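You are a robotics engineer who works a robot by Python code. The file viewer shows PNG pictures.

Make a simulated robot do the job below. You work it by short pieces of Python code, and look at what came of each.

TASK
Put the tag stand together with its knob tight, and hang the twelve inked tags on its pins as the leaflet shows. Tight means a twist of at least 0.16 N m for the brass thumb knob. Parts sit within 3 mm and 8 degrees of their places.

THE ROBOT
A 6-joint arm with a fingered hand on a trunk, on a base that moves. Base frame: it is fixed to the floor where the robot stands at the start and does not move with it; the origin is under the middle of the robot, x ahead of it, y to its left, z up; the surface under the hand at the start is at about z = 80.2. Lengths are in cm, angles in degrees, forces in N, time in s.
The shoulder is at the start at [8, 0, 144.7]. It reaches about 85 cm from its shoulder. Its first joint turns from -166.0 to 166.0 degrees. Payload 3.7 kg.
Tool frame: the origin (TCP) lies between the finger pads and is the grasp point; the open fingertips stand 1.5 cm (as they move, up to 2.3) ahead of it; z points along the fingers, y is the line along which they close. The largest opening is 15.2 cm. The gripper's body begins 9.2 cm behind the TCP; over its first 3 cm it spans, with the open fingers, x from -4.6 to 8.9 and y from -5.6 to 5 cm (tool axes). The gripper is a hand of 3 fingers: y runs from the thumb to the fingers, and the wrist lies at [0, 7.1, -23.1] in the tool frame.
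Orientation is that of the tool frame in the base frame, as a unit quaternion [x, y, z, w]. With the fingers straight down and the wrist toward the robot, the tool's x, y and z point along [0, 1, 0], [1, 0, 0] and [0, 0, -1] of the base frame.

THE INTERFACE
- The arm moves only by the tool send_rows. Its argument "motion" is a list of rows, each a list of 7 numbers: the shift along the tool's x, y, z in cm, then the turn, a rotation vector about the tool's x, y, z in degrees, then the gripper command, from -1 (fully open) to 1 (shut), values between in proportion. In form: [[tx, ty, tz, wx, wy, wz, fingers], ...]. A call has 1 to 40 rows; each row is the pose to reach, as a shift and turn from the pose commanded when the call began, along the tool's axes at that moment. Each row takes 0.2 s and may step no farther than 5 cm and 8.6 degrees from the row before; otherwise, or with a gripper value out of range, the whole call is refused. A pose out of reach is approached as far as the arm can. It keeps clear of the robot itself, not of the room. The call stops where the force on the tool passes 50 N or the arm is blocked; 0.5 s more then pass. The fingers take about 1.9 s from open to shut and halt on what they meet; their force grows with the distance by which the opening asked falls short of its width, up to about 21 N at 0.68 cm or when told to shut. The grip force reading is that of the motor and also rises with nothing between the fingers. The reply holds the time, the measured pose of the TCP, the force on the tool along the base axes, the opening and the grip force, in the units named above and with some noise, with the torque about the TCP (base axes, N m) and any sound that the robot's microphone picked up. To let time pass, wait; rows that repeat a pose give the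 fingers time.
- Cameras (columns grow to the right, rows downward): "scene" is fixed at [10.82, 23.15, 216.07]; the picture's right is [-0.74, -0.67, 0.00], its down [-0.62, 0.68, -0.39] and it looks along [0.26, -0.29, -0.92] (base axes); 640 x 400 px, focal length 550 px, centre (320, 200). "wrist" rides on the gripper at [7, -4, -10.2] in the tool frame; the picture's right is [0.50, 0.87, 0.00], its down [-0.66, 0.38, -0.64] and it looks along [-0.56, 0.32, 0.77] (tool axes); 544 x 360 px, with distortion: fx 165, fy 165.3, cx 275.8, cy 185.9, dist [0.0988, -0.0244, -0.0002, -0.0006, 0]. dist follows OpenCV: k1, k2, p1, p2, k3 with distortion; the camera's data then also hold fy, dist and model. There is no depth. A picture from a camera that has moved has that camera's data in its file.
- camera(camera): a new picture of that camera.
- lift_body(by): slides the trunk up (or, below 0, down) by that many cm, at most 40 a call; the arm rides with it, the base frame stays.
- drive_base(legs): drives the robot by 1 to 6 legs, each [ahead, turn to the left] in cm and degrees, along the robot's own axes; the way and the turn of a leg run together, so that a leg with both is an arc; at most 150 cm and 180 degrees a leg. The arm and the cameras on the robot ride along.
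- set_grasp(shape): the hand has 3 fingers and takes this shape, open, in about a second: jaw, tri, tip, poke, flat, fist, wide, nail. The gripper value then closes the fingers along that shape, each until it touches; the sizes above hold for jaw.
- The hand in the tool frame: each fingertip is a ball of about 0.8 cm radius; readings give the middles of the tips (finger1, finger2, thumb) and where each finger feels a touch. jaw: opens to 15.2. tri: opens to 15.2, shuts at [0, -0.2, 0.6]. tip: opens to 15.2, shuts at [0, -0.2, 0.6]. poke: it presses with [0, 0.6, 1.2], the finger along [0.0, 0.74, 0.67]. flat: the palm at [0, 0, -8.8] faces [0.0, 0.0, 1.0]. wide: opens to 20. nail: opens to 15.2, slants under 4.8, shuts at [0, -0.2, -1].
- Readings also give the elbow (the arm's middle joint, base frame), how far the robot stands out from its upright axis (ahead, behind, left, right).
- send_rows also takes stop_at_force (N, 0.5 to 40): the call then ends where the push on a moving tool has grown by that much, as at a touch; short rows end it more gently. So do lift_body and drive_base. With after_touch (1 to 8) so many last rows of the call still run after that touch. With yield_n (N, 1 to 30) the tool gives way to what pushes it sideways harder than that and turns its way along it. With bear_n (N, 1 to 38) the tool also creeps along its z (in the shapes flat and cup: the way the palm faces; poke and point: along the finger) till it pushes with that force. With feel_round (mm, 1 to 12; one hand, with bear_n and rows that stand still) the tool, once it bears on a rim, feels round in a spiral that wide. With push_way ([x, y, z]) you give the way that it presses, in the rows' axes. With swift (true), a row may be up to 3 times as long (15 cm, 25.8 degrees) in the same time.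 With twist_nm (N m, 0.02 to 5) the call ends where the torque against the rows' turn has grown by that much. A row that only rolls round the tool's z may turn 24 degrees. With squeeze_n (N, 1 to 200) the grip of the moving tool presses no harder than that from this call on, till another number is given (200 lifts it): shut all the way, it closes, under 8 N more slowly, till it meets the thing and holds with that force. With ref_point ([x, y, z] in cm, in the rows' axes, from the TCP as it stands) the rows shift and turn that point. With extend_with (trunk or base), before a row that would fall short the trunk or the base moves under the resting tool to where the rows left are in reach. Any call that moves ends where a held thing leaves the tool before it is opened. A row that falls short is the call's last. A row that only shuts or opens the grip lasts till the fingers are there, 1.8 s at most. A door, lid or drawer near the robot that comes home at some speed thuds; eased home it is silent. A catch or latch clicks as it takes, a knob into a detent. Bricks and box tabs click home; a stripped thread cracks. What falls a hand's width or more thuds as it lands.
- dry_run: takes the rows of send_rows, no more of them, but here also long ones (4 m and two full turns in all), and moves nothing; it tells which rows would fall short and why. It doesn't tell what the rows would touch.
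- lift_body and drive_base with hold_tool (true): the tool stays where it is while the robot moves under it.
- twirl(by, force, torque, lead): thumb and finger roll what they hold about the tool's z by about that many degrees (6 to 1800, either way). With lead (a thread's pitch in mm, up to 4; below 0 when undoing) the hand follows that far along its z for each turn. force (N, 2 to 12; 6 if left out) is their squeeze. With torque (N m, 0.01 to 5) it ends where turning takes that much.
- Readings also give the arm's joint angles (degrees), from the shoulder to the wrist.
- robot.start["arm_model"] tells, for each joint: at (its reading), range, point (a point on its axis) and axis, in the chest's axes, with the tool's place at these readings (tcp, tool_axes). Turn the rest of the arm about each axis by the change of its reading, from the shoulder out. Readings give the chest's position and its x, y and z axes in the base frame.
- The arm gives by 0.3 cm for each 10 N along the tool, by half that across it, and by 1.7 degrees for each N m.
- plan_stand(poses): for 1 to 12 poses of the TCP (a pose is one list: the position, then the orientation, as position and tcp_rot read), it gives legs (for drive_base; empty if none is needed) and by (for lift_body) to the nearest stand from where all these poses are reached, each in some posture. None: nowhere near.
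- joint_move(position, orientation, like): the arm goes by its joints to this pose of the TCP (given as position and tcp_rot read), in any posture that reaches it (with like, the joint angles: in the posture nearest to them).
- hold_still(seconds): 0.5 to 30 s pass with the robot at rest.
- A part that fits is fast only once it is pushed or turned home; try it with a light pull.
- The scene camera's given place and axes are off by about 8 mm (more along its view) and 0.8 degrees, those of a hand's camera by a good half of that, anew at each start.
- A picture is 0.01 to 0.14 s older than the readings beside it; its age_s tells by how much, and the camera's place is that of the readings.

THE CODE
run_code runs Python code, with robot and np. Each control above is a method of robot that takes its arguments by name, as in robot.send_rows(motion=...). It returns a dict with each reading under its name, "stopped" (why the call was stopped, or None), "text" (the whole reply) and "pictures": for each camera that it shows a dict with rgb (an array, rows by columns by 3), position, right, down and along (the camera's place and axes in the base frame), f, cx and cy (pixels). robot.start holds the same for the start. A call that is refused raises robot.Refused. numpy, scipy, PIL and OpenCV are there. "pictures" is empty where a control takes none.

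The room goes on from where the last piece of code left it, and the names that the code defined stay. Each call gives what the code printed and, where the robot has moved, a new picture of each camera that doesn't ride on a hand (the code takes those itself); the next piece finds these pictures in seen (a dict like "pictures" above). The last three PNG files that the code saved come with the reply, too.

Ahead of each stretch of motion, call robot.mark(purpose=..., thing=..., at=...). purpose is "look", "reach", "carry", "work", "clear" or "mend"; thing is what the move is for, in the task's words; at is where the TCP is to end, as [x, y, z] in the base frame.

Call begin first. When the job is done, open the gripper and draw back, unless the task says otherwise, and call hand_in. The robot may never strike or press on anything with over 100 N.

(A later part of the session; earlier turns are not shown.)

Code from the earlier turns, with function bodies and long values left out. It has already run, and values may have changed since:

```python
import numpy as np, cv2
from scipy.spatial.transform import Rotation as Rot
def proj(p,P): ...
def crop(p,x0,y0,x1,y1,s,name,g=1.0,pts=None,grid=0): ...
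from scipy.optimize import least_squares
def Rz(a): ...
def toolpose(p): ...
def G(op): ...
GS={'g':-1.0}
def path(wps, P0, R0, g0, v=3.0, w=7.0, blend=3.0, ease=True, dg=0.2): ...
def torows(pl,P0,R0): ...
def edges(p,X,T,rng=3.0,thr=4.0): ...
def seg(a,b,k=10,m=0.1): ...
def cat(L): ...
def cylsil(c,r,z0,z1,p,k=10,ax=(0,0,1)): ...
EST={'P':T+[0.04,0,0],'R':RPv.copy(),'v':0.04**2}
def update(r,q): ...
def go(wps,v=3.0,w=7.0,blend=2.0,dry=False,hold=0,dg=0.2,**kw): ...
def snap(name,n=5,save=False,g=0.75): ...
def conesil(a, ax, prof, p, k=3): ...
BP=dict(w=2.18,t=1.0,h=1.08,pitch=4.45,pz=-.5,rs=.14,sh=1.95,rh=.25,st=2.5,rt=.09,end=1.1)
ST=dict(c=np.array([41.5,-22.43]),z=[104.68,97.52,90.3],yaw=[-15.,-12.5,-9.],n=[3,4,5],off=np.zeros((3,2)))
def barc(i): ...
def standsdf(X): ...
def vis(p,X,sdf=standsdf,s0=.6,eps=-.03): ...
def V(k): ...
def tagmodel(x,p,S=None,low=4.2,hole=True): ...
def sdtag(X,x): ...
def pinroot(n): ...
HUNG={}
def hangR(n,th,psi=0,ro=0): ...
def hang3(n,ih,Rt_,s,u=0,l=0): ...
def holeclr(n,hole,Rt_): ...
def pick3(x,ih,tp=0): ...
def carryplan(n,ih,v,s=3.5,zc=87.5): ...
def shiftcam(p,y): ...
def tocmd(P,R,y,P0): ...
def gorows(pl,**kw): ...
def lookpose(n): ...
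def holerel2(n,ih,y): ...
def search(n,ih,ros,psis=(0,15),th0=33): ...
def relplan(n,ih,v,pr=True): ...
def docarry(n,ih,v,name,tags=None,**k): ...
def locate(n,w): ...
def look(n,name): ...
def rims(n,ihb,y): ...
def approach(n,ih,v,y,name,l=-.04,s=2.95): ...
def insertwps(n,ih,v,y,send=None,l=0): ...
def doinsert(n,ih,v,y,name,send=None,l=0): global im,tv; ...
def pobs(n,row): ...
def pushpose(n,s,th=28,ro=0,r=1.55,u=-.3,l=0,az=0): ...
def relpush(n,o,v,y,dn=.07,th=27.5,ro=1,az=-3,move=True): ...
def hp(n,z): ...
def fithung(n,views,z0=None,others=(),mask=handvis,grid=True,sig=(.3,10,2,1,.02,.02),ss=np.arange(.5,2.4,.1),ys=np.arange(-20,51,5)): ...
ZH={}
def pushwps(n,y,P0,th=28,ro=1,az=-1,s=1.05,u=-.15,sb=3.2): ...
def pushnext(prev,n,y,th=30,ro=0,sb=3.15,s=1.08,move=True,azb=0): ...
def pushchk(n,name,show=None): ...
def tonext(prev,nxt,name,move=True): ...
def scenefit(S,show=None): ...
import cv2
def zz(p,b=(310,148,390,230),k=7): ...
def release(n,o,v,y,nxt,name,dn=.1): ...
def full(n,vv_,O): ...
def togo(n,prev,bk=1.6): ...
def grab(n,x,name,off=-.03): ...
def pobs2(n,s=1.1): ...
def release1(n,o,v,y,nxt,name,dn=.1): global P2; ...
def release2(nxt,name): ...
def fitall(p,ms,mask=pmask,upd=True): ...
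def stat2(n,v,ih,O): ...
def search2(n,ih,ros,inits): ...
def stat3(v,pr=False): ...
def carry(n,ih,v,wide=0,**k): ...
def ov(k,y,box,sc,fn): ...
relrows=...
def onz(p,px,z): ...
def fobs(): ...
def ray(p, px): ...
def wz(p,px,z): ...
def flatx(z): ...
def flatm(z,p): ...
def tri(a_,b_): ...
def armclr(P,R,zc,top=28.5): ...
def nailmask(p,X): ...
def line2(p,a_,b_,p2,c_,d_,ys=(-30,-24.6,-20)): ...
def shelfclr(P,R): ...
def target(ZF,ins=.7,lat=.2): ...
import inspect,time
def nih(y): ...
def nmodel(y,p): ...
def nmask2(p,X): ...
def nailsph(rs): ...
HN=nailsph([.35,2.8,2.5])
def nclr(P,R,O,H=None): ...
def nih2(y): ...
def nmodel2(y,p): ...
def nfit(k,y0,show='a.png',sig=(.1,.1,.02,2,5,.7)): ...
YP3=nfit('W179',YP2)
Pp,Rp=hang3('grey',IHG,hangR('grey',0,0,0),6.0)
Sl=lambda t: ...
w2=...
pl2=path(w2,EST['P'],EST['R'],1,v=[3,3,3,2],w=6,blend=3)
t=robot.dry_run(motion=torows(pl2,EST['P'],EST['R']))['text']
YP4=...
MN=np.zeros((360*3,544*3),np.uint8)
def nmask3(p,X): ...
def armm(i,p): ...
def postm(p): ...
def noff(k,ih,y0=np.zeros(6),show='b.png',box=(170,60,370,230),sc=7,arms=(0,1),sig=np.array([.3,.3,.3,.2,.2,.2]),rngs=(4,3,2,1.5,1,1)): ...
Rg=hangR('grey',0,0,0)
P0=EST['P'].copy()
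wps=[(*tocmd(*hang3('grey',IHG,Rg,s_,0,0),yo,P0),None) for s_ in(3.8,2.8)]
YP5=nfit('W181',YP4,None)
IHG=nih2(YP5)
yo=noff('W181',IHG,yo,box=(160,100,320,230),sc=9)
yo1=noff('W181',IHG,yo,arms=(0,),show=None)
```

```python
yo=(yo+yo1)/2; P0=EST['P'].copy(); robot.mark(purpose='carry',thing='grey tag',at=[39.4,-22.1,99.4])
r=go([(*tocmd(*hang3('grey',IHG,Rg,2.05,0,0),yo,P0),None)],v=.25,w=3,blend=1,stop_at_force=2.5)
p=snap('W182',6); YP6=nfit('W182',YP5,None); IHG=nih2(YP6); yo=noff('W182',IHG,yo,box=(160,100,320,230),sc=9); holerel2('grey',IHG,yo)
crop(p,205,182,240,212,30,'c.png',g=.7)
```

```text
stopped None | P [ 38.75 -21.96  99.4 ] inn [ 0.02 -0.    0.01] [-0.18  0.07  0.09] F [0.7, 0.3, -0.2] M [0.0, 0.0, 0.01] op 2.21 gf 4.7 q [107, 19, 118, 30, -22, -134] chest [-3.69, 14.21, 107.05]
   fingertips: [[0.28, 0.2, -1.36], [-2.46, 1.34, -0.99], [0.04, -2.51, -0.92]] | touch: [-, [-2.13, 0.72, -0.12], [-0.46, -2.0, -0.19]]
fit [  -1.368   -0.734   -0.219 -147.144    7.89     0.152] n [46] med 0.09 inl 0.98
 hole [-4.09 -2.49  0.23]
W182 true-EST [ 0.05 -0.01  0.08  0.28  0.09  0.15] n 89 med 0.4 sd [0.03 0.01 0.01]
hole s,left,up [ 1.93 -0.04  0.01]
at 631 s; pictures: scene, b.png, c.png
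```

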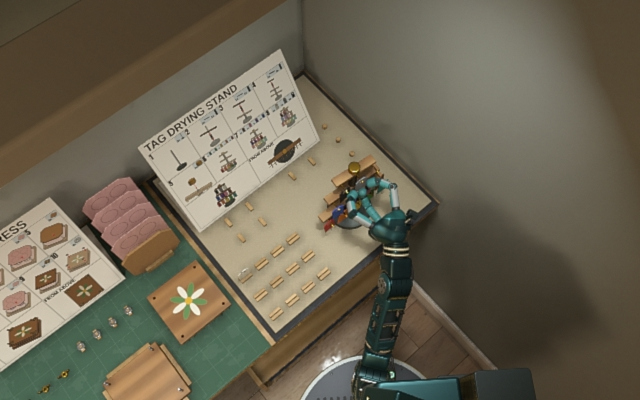

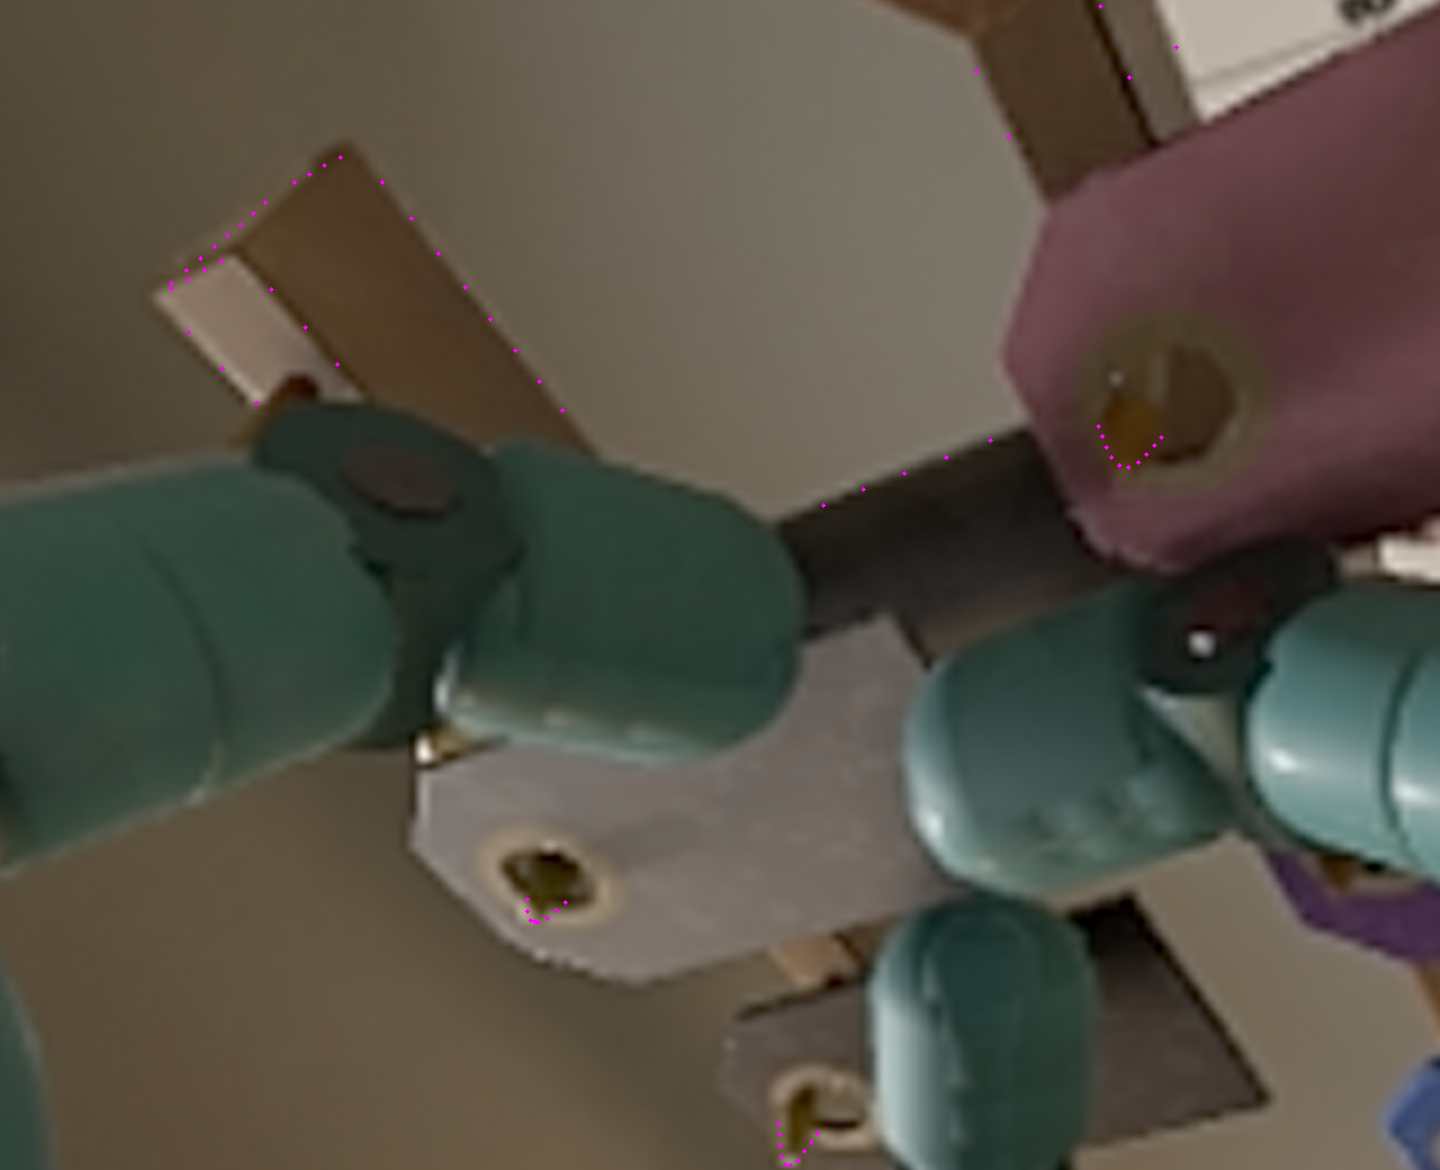

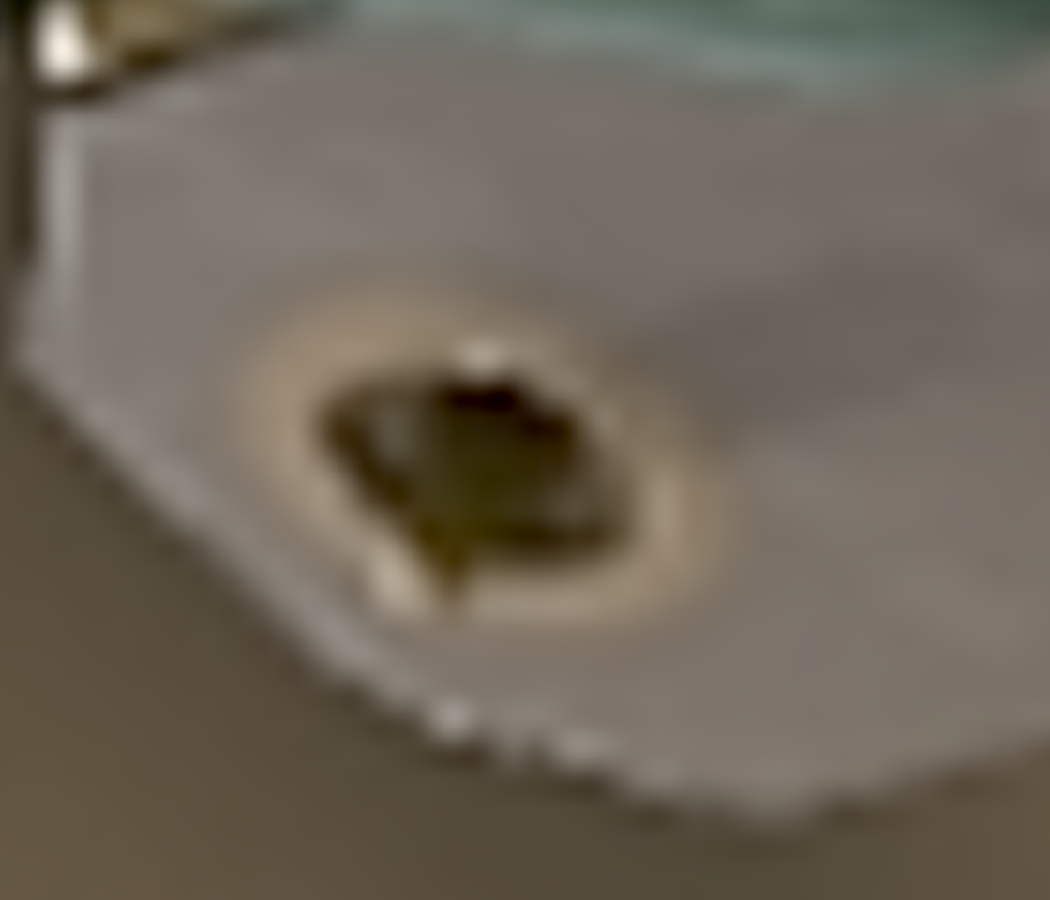

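```python
p=V('W181'); pm=shiftcam(p,noff('W181',IHG,show=None))
HUNG_=dict(HUNG); fitall(pm,['pink','brown','yellow','orange','red','purple'],mask=nmask3)
O=fobs(); HO=nailsph([3.1,3.1,3.1]); HM=nailsph([1.8,2.9,2.8])
for th in(0,8,12,16):
    P,R=hang3('grey',IHG,hangR('grey',th,0,0),1.05,-.2); print(th,armclr(P,R,107.05,25.3)[0])
    for H in(HN,HM,HO): print('    ',nclr(P,R,O,H)[:4])
```

```text
W181 true-EST [-0.01  0.07  0.11  0.37  0.03  0.09] n 92 med 0.2 sd [0.03 0.01 0.01]
pink fit [ 1.907  2.619  1.417 -0.734  0.032 -0.04 ] n [68] med 0.21 inl 0.78
brown fit [ 1.706 12.391  5.467 -2.029  0.154 -0.055] n [55] med 0.17 inl 0.89
yellow fit [ 1.51  -1.727  3.202  4.709 -0.138  0.032] n [53] med 0.21 inl 0.62
orange fit [ 1.123  1.293  1.778  3.939  0.079 -0.023] n [60] med 0.21 inl 0.7
red fit [ 1.016  6.605  0.57  -5.583  0.216 -0.065] n [55] med 0.3 inl 0.67
purple fit [ 1.865  4.7    1.11  -2.688  0.08  -0.05 ] n [18] med 0.08 inl 0.89
0 [106, 20, 116, 28, -21, -133]
     [('pink', (-0.55, 0)), ('black', (-0.39, 1)), ('purple', (-0.13, 0)), ('pins', (0.9, 0))]
     [('pink', (-0.73, 0)), ('black', (-0.41, 1)), ('purple', (-0.3, 0)), ('stand', (0.68, 0))]
     [('pink', (-0.8, 0)), ('black', (-0.45, 1)), ('purple', (-0.28, 0)), ('stand', (0.44, 0))]
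8 [104, 19, 110, 41, -7, -143]
     [('black', (-0.83, 1)), ('pink', (-0.74, 0)), ('purple', (-0.35, 0)), ('stand', (0.24, 0))]
     [('black', (-0.87, 1)), ('pink', (-0.83, 0)), ('stand', (-0.41, 0)), ('purple', (-0.4, 0))]
     [('pink', (-0.9, 0)), ('black', (-0.87, 1)), ('stand', (-0.82, 0)), ('purple', (-0.42, 0))]
12 [102, 19, 107, 113, -2, 146]
     [('black', (-0.96, 1)), ('pink', (-0.81, 0)), ('purple', (-0.41, 0)), ('stand', (-0.29, 0))]
     [('stand', (-1.02, 0)), ('black', (-0.97, 1)), ('pink', (-0.9, 0)), ('purple', (-0.46, 0))]
     [('stand', (-1.48, 0)), ('black', (-0.97, 1)), ('pink', (-0.72, 0)), ('purple', (-0.4, 0))]
Traceback (most recent call last):
  File "code352", line 5, in <module>
    P,R=hang3('grey',IHG,hangR('grey',th,0,0),1.05,-.2); print(th,armclr(P,R,107.05,25.3)[0])
                                                                  ~~~~~~~~~~~~~~~~~~~~~~~^^^
TypeError: 'NoneType' object is not subscriptable
at 631 s; pictures: none, as the robot has not moved
```

```python
for th in(-8,-12,-15,-18):
    P,R=hang3('grey',IHG,hangR('grey',th,0,0),1.05,-.2); print(th,armclr(P,R,107.05,25.3)[0],holeclr('grey',pinroot('grey')[0]+pinroot('grey')[1]@[-1.05,0,-.18],hangR('grey',th,0,0))[0].round(2))
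    for H in(HN,HM,HO): print('    ',nclr(P,R,O,H)[:4])
```

```text
-8 [108, 22, 121, 24, -34, -132] 0.09
     [('black', (0.07, 1)), ('pink', (0.3, 0)), ('purple', (0.64, 0)), ('pins', (1.14, 0))]
     [('pink', (-0.17, 0)), ('black', (0.06, 1)), ('purple', (0.21, 0)), ('pins', (1.08, 0))]
     [('pink', (-0.33, 0)), ('black', (0.01, 1)), ('purple', (0.13, 0)), ('pins', (1.01, 2))]
-12 [108, 24, 123, 23, -41, -132] 0.08
     [('black', (0.27, 1)), ('pink', (0.79, 0)), ('purple', (1.07, 0)), ('pins', (1.25, 2))]
     [('black', (0.24, 1)), ('pink', (0.25, 0)), ('purple', (0.59, 0)), ('pins', (1.07, 2))]
     [('pink', (0.1, 0)), ('black', (0.2, 1)), ('purple', (0.51, 0)), ('pins', (0.91, 2))]
-15 [109, 25, 124, 23, -46, -132] 0.07
     [('black', (0.39, 1)), ('pink', (1.15, 0)), ('pins', (1.18, 2)), ('purple', (1.41, 0))]
     [('black', (0.36, 1)), ('pink', (0.6, 0)), ('purple', (0.91, 0)), ('pins', (1.0, 2))]
     [('black', (0.31, 1)), ('pink', (0.48, 0)), ('pins', (0.85, 2)), ('purple', (0.85, 0))]
-18 [109, 27, 125, 22, -51, -133] 0.07
     [('black', (0.5, 1)), ('pins', (1.11, 2)), ('pink', (1.5, 0)), ('purple', (1.73, 0))]
     [('black', (0.47, 1)), ('pins', (0.93, 2)), ('pink', (0.96, 0)), ('purple', (1.23, 0))]
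     [('black', (0.42, 1)), ('pins', (0.78, 2)), ('pink', (0.87, 0)), ('purple', (1.21, 0))]
at 631 s; pictures: none, as the robot has not moved
```

```python
yo=np.array([.0,.03,.07,.27,.03,.1]); holerel2('grey',IHG,yo); P0=EST['P'].copy()
wps=[(*tocmd(*hang3('grey',IHG,hangR('grey',th,0,0),s_,u_,0),yo,P0),None) for s_,th,u_ in((1.7,-4,0),(1.4,-10,-.05),(1.05,-15,-.13))]
r=go(wps,v=.3,w=2.5,blend=1,stop_at_force=2.5)
p=snap('W183',6,True); YP7=nfit('W183',YP6,None); IHG=nih2(YP7); yo=noff('W183',IHG,yo,box=(160,100,320,240),sc=9); holerel2('grey',IHG,yo)
crop(p,205,182,240,212,30,'c.png',g=.7)
```

```text
hole s,left,up [ 1.99 -0.01  0.01]
stopped None | P [ 38.43 -21.8   99.31] inn [-0.01  0.21 -0.01] [ 0.15  0.11 -0.16] F [1.1, 0.0, 0.4] M [-0.03, -0.04, 0.02] op 2.21 gf 4.7 q [108, 25, 125, 22, -47, -132] chest [-3.69, 14.21, 107.05]
   fingertips: [[0.28, 0.2, -1.36], [-2.46, 1.34, -0.99], [0.04, -2.51, -0.92]] | touch: [-, [-2.18, 0.69, -0.24], [-0.5, -2.06, -0.26]]
fit [  -1.356   -0.737   -0.215 -147.431    8.346    0.334] n [45] med 0.09 inl 0.93
 hole [-4.08 -2.48  0.26]
W183 true-EST [-0.05  0.07  0.06  0.31 -0.05  0.02] n 90 med 0.35 sd [0.03 0.01 0.01]
hole s,left,up [ 1.1   0.1  -0.16]
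at 633 s; pictures: scene, W183.png, b.png, c.png
```

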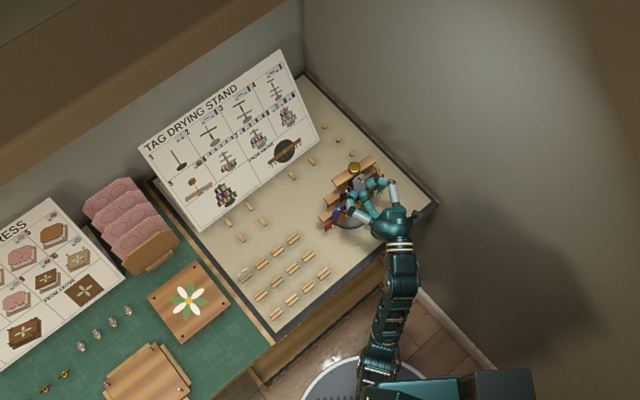

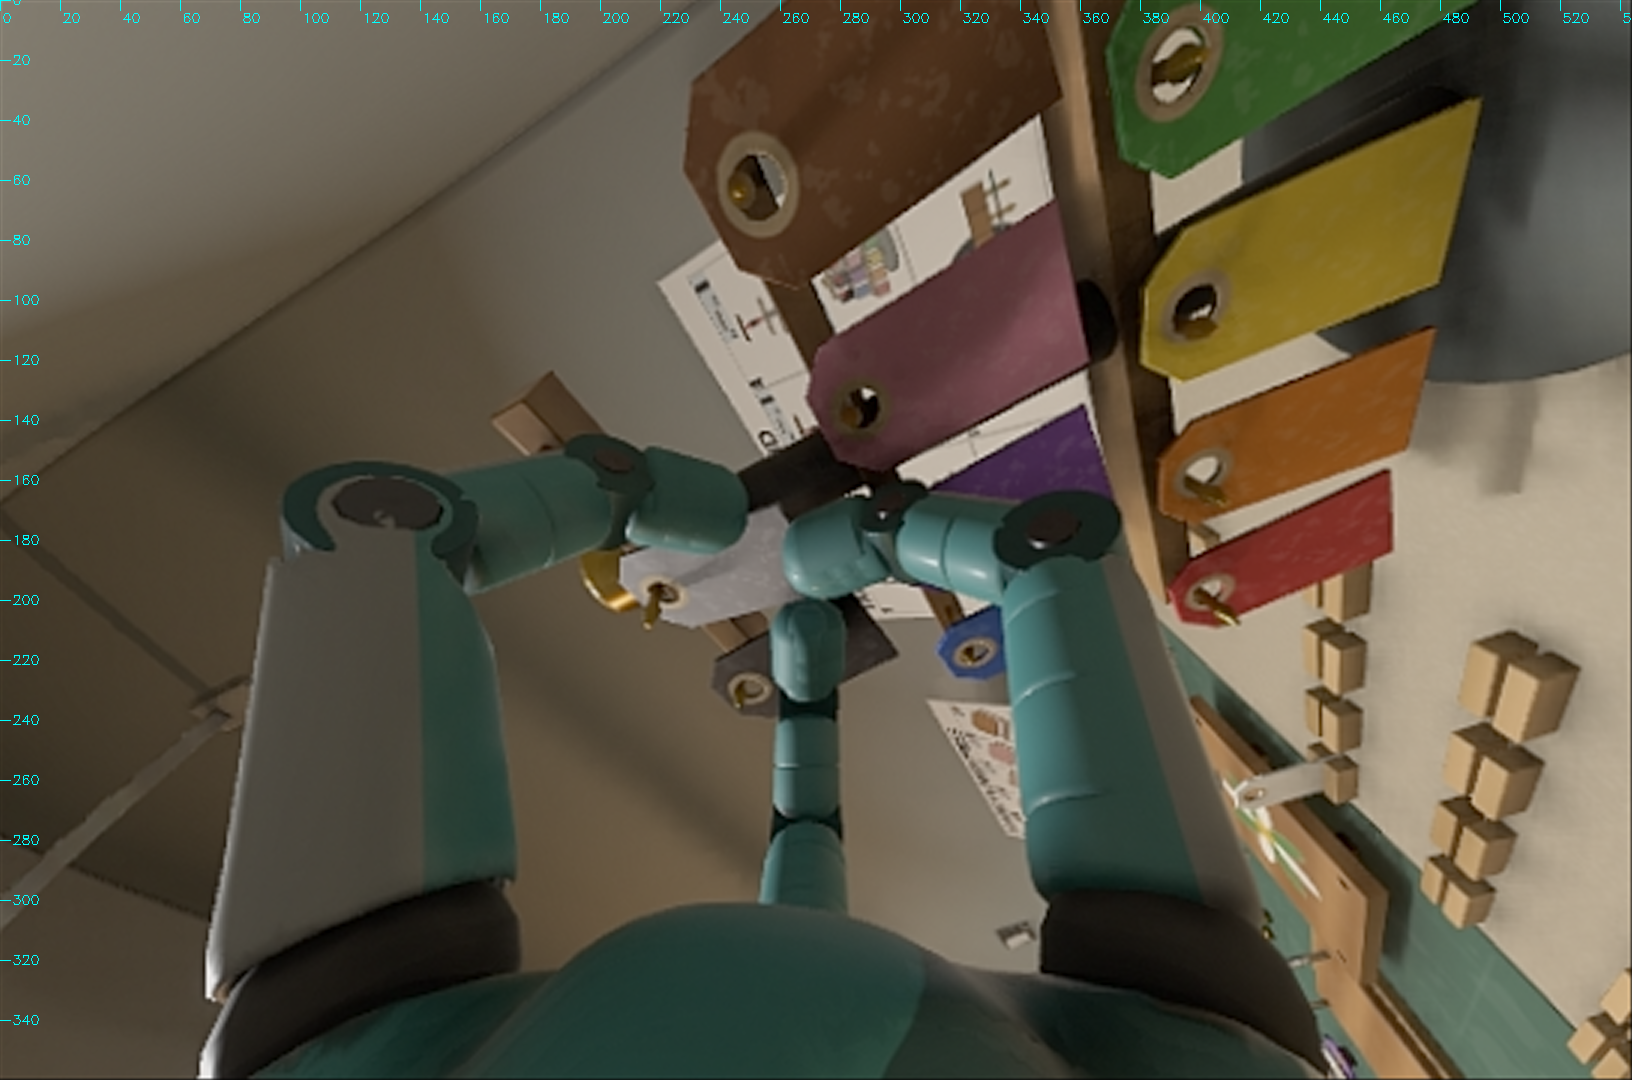

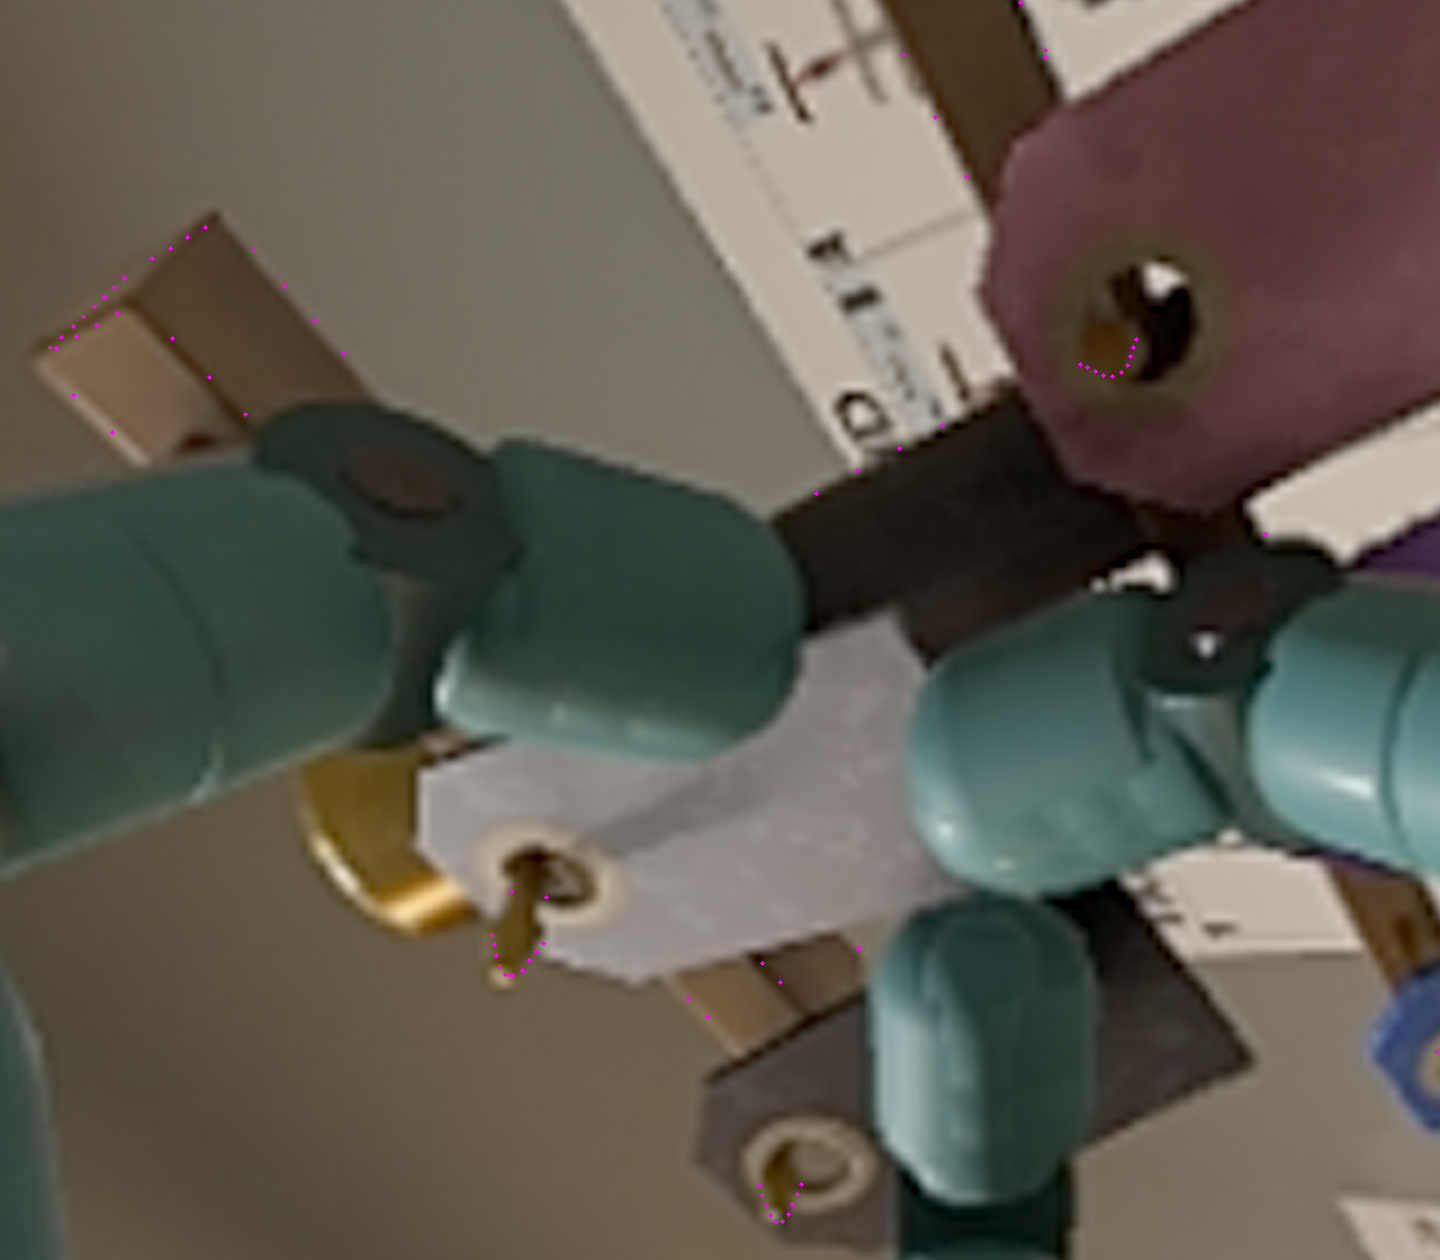

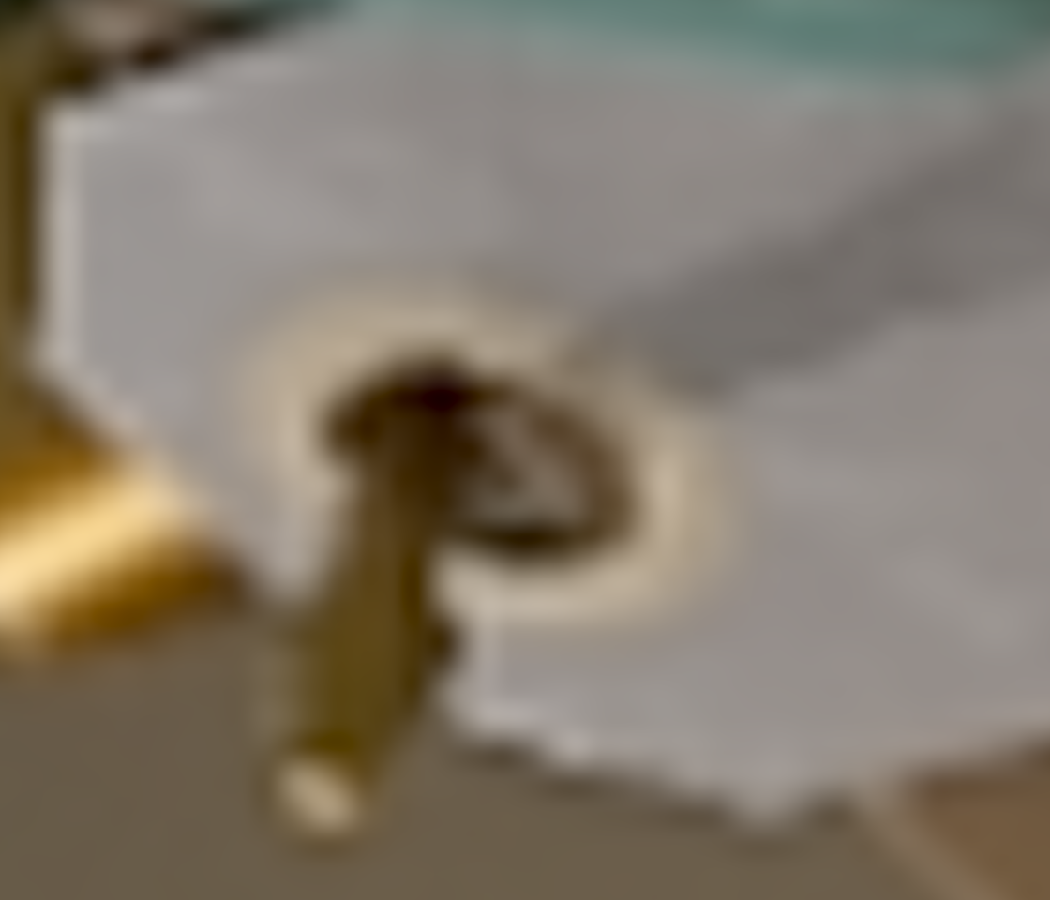

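```python
robot.mark(purpose='clear',thing='grey tag',at=[33.,-20.6,100.5])
r=robot.send_rows(motion=[[0,0,0,0,0,0,G(4.6)]]*3); GS['g']=G(4.6); update(r,.02)
p=snap('W184',6,True); crop(p,160,100,320,240,9,'b.png',g=.7)
```

```text
stopped None | P [ 38.43 -21.76  99.31] inn [ 0.    0.13 -0.02] [ 0.1   0.06 -0.09] F [-0.7, 0.1, 0.2] M [0.01, 0.01, -0.01] op 4.77 gf 0.0 q [108, 25, 125, 22, -47, -132] chest [-3.69, 14.21, 107.05]
   mean force: [-0.14, -0.02, 0.11] | fingertips: [[2.65, 1.48, -0.99], [-2.79, 1.6, -1.07], [0.05, -3.13, -1.05]]
at 634 s; pictures: scene, W184.png, b.png
```

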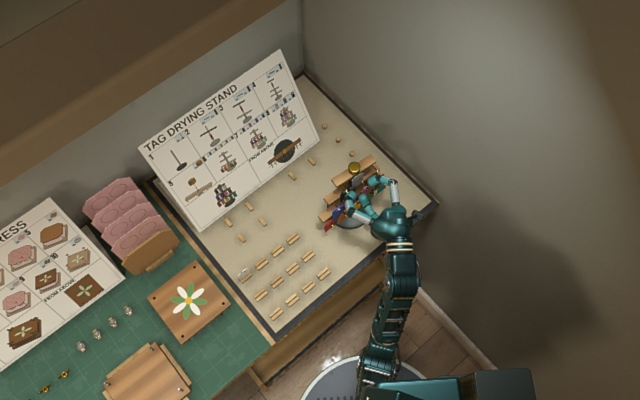

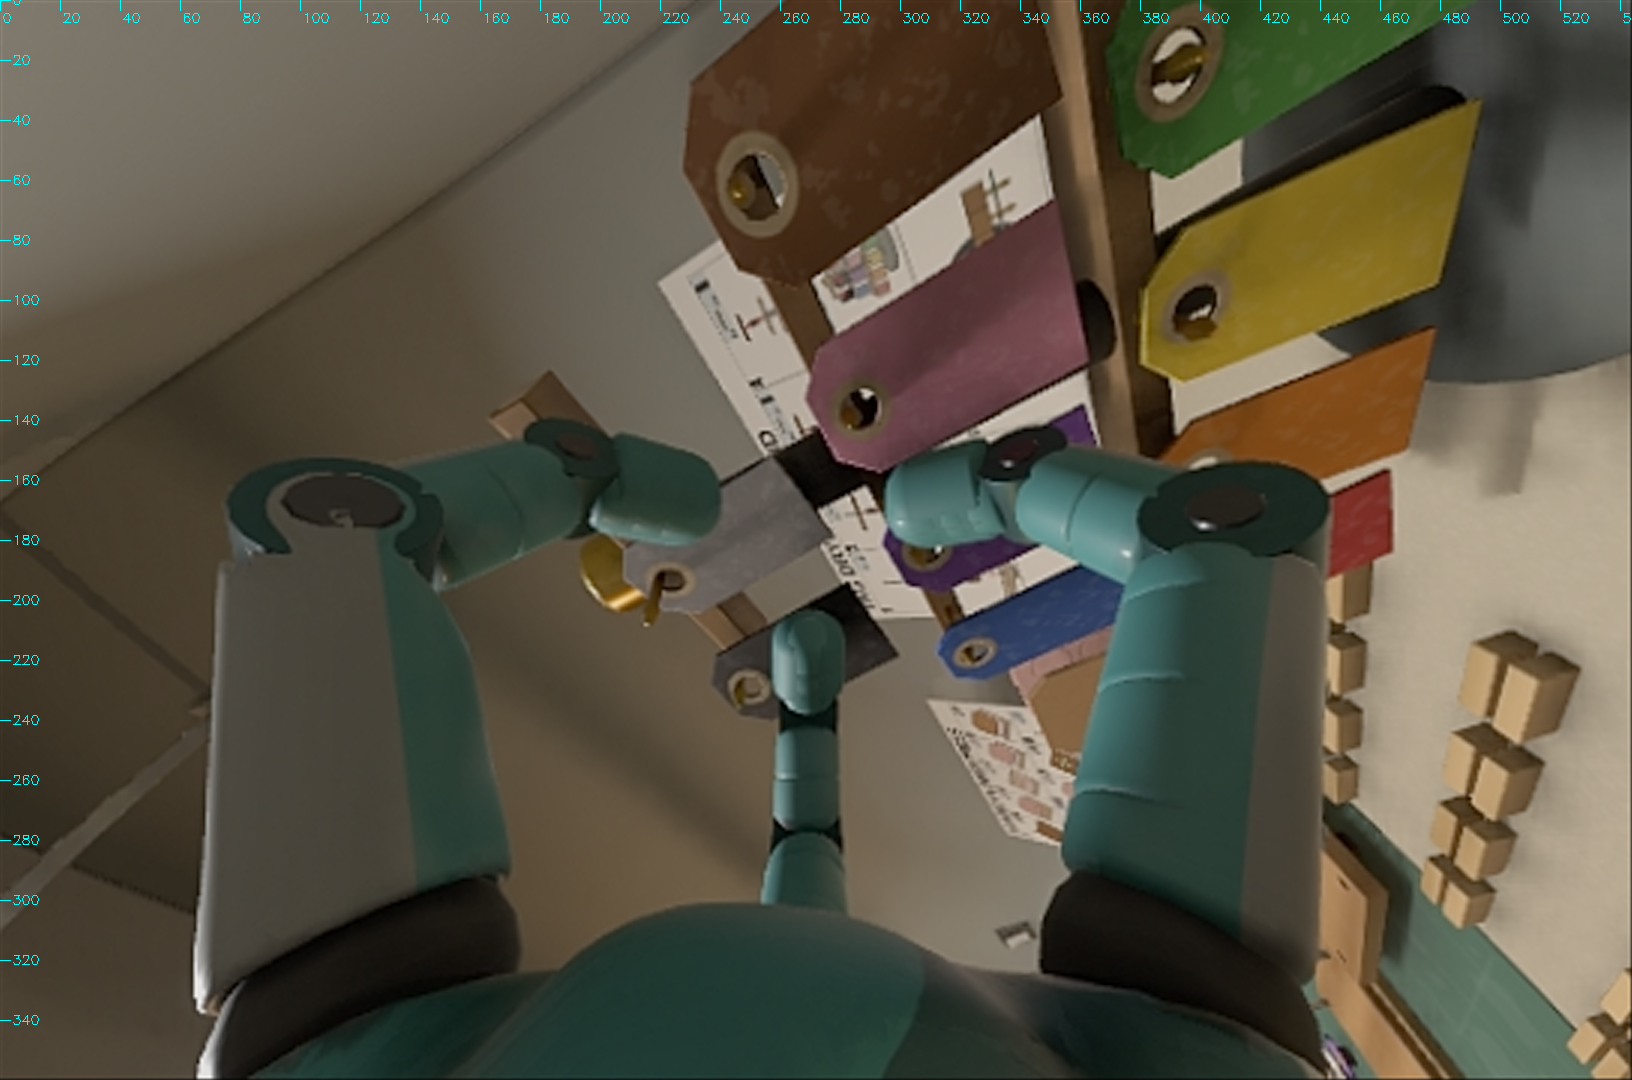

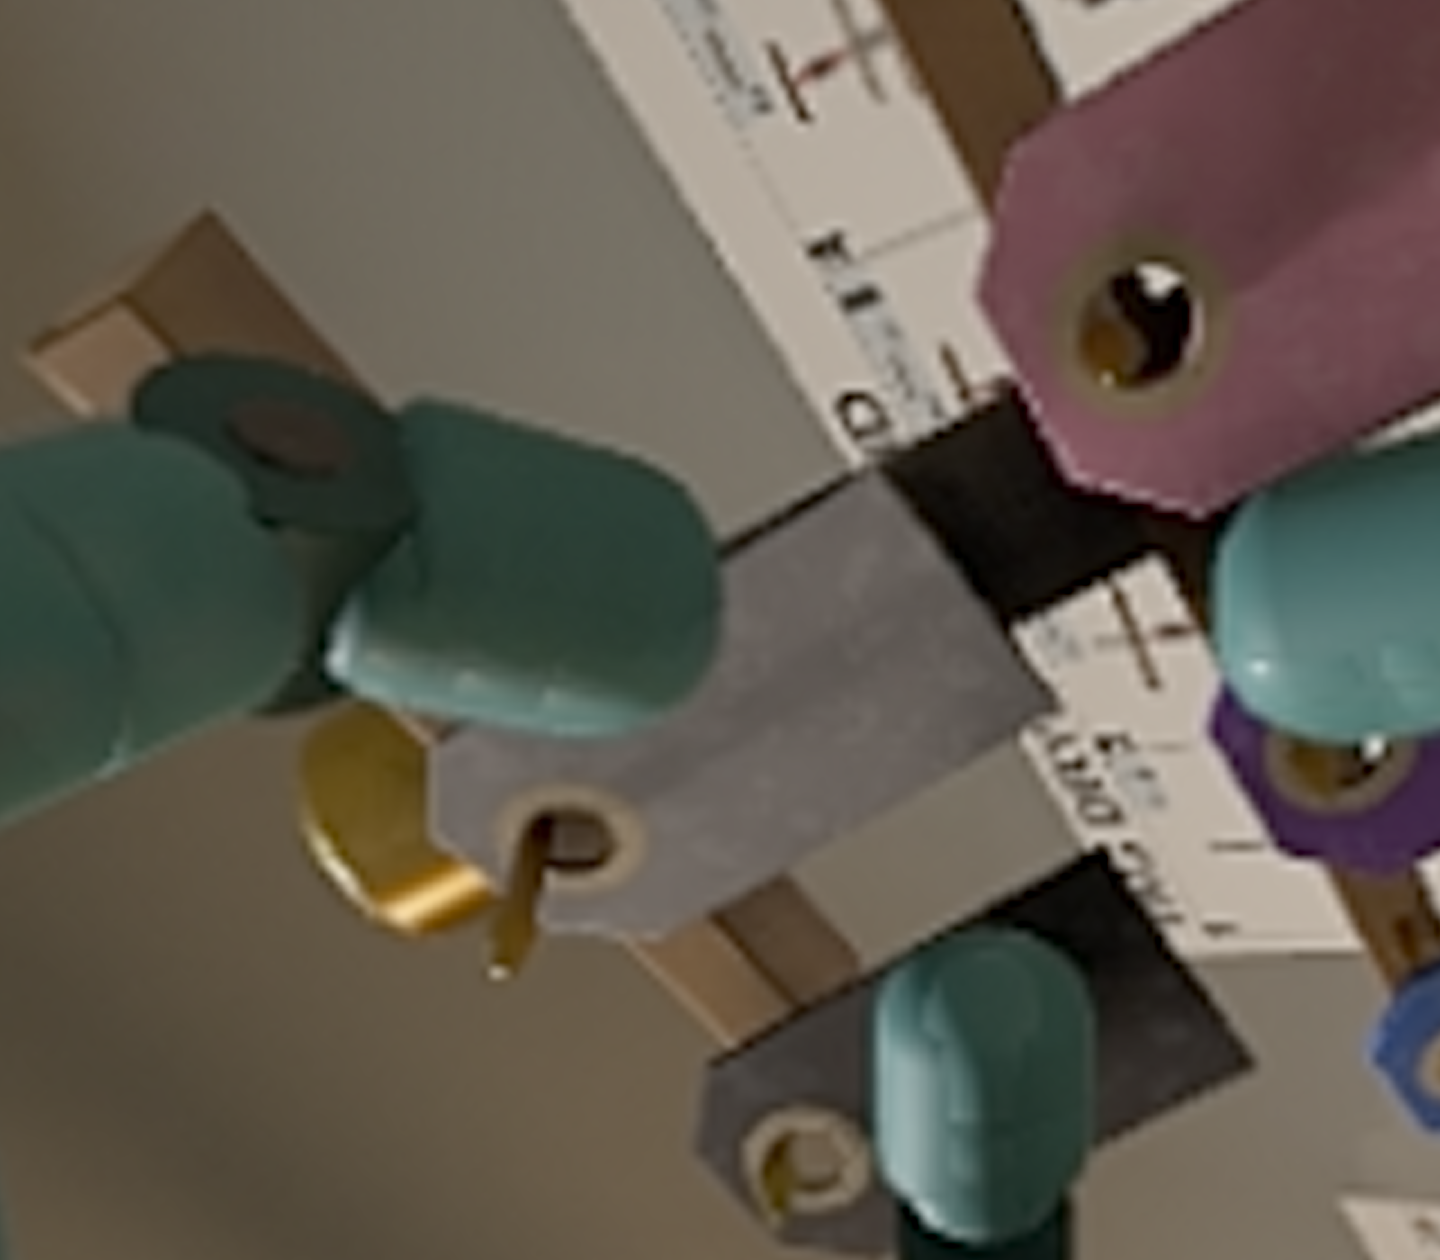

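```python
MN2=np.zeros((1080,1632),np.uint8)
for poly in([(185,1080),(190,990),(210,560),(220,480),(290,452),(400,452),(520,430),(560,410),(640,425),(715,455),(730,510),(695,552),(590,545),(470,600),(490,670),(520,880),(530,965),(620,915),(750,895),(765,630),(810,600),(852,630),(855,900),(1030,960),(1035,880),(1060,830),(1110,595),(1000,550),(900,555),(878,490),(910,450),(1020,418),(1080,432),(1200,455),(1320,465),(1338,540),(1328,980),(1360,1080)],): cv2.fillPoly(MN2,[np.array(poly,np.int32)],1)
MN_c=MN; MN=MN2
yo=noff('W184',(np.array([0,0,-30.]),IHG[1]),yo,show=None); pm=shiftcam(V('W184'),yo)
ZH['grey']=np.array([.7,0,0,0,0,0.]); HUNG['grey']=hp('grey',ZH['grey'])
fitall(pm,['grey','black','blue','pink','brown','yellow'],mask=nmask3)
crop(pm,160,100,400,260,6,'b.png',g=.7,pts=np.vstack([tagmodel(HUNG[m],pm,low=5.75)[0] for m in('grey','black','blue','pink')]))
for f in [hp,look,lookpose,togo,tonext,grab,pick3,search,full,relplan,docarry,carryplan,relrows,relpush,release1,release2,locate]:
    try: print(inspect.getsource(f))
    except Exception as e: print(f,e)
```

```text
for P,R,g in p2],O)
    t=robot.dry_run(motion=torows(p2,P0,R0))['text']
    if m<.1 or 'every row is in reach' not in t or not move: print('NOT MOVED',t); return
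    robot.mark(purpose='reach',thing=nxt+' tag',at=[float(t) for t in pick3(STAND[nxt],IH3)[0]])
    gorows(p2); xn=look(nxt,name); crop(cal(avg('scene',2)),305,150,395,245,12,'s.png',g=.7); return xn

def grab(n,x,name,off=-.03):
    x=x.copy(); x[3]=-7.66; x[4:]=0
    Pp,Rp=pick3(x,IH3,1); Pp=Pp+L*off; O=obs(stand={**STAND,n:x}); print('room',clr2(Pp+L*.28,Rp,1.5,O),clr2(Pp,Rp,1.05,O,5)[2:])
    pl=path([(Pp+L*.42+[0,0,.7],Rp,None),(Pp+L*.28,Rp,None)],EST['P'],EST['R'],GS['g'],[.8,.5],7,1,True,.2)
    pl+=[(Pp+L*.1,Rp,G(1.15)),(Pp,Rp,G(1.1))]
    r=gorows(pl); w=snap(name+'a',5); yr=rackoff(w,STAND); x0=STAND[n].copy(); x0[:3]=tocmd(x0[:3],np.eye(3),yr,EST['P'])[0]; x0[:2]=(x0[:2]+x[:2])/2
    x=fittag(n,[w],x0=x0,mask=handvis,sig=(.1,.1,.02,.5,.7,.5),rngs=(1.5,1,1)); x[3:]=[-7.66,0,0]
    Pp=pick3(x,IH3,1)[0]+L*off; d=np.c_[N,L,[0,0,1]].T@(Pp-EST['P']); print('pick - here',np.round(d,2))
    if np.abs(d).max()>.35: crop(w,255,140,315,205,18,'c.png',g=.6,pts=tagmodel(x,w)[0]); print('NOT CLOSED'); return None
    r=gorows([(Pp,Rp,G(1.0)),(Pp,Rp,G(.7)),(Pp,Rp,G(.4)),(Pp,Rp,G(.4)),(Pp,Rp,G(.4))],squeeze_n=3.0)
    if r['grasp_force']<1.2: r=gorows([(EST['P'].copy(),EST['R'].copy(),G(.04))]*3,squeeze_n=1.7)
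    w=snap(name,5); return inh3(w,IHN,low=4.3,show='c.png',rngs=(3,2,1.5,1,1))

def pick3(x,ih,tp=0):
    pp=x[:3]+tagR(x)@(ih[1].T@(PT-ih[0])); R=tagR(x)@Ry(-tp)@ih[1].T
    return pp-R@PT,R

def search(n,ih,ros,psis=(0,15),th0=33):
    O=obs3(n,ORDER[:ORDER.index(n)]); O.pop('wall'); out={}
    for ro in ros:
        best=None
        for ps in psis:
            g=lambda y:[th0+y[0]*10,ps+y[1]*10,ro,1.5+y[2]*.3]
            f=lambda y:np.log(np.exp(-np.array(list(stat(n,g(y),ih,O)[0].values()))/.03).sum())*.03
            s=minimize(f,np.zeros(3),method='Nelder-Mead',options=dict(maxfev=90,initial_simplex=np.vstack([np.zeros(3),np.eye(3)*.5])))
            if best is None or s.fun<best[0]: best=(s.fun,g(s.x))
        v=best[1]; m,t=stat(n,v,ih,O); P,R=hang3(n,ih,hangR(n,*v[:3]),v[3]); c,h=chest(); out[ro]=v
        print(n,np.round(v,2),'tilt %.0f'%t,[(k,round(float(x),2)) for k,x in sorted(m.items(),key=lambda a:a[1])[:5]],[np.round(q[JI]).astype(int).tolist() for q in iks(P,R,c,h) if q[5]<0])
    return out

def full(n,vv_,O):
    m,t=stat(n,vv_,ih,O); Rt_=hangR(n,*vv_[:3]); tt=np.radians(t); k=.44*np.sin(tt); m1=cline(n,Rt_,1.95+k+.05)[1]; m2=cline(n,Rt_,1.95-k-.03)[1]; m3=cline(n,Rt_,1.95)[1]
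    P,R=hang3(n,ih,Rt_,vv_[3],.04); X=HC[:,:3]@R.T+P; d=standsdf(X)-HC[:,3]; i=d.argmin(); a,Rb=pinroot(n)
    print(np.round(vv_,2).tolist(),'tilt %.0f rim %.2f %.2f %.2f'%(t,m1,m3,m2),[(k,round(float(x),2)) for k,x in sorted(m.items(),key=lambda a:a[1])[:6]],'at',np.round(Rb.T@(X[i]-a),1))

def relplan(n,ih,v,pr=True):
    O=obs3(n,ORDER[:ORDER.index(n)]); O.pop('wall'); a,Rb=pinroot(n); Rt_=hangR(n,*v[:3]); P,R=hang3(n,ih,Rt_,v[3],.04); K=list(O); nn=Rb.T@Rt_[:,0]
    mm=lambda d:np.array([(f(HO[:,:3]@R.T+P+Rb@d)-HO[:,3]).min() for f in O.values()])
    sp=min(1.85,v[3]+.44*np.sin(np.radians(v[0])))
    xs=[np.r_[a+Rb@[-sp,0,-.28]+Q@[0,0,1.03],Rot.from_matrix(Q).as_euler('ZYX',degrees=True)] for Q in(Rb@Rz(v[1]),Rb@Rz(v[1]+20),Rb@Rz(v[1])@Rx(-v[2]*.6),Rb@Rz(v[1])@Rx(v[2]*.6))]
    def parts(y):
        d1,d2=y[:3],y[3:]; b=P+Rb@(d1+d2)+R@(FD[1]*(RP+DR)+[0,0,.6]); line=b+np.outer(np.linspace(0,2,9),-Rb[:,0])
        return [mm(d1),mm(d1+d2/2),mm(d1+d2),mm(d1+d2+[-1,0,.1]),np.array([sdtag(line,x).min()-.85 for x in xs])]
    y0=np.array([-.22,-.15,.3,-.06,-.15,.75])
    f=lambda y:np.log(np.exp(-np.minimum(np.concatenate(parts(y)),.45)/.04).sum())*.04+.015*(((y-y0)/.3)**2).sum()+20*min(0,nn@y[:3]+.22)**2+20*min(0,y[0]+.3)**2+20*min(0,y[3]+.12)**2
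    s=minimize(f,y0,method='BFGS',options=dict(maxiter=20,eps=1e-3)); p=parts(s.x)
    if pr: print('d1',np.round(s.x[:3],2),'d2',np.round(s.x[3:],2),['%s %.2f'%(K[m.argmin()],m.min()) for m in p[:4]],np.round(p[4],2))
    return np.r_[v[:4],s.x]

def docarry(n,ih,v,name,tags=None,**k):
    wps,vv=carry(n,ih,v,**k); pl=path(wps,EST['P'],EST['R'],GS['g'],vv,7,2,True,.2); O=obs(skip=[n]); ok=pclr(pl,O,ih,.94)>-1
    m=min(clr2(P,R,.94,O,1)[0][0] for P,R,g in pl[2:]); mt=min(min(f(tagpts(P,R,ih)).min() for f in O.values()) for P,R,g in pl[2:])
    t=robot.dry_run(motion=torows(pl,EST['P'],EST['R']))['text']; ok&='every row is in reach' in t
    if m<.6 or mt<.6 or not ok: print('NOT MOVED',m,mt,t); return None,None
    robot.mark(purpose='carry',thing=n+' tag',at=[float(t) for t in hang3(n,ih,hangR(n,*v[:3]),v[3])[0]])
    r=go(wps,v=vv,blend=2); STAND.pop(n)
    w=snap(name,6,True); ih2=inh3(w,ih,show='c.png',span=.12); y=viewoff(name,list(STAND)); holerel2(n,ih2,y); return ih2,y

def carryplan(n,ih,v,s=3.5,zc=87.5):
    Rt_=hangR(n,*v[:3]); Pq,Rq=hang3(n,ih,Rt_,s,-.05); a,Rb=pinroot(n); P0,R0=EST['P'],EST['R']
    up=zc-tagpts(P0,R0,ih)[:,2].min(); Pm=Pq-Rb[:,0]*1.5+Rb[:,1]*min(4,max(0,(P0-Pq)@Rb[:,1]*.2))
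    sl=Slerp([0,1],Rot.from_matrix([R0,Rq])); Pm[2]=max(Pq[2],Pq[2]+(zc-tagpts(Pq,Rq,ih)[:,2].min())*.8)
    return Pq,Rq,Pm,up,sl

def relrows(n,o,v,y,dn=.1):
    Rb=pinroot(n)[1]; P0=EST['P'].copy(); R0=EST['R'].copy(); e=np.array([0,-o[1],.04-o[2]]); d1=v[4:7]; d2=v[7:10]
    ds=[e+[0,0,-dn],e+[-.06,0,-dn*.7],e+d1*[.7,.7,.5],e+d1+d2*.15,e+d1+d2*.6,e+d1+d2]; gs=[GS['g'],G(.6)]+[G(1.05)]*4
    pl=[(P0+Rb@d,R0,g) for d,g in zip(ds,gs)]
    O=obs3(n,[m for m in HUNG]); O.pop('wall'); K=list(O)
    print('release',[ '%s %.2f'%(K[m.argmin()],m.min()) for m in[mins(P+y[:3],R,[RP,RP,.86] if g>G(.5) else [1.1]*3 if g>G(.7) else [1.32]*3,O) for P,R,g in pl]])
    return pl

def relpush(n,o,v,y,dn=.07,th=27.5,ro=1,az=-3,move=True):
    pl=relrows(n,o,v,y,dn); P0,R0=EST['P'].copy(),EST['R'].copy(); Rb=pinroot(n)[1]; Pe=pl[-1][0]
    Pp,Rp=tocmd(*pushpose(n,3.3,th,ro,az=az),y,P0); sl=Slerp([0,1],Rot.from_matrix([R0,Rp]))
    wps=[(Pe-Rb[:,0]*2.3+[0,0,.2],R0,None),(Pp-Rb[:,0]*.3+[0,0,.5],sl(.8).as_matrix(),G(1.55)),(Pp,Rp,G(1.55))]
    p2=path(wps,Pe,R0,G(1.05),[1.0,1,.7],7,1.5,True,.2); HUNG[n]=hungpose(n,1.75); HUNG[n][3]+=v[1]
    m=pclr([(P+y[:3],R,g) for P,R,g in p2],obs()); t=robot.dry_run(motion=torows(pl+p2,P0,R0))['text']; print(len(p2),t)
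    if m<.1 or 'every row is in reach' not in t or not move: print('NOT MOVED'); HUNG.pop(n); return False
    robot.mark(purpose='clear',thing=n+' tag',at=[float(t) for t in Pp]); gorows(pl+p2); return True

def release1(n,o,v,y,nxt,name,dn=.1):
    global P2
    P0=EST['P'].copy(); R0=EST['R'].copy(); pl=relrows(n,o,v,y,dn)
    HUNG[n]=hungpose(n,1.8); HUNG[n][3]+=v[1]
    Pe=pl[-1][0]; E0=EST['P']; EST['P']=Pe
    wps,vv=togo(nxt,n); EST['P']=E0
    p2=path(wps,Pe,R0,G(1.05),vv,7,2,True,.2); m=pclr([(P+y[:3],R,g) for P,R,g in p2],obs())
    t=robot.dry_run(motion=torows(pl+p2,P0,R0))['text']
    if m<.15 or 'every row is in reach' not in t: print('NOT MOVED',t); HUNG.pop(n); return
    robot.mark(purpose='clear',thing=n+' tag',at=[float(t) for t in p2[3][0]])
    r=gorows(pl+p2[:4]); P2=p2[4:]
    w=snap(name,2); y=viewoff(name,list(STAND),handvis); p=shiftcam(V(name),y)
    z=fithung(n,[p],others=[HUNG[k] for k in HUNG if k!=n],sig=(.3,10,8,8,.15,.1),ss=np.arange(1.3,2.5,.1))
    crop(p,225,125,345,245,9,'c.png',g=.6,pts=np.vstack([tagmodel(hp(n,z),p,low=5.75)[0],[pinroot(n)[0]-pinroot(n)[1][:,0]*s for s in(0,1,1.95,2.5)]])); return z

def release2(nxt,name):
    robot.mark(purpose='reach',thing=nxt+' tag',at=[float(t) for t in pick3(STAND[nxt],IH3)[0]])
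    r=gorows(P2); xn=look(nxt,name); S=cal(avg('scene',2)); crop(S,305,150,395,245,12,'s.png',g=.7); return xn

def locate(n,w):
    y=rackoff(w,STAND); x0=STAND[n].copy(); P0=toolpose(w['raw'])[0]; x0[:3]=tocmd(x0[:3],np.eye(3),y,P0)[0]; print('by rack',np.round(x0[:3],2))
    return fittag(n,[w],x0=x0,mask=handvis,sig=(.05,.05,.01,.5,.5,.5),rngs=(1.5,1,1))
at 634 s; pictures: b.png
```

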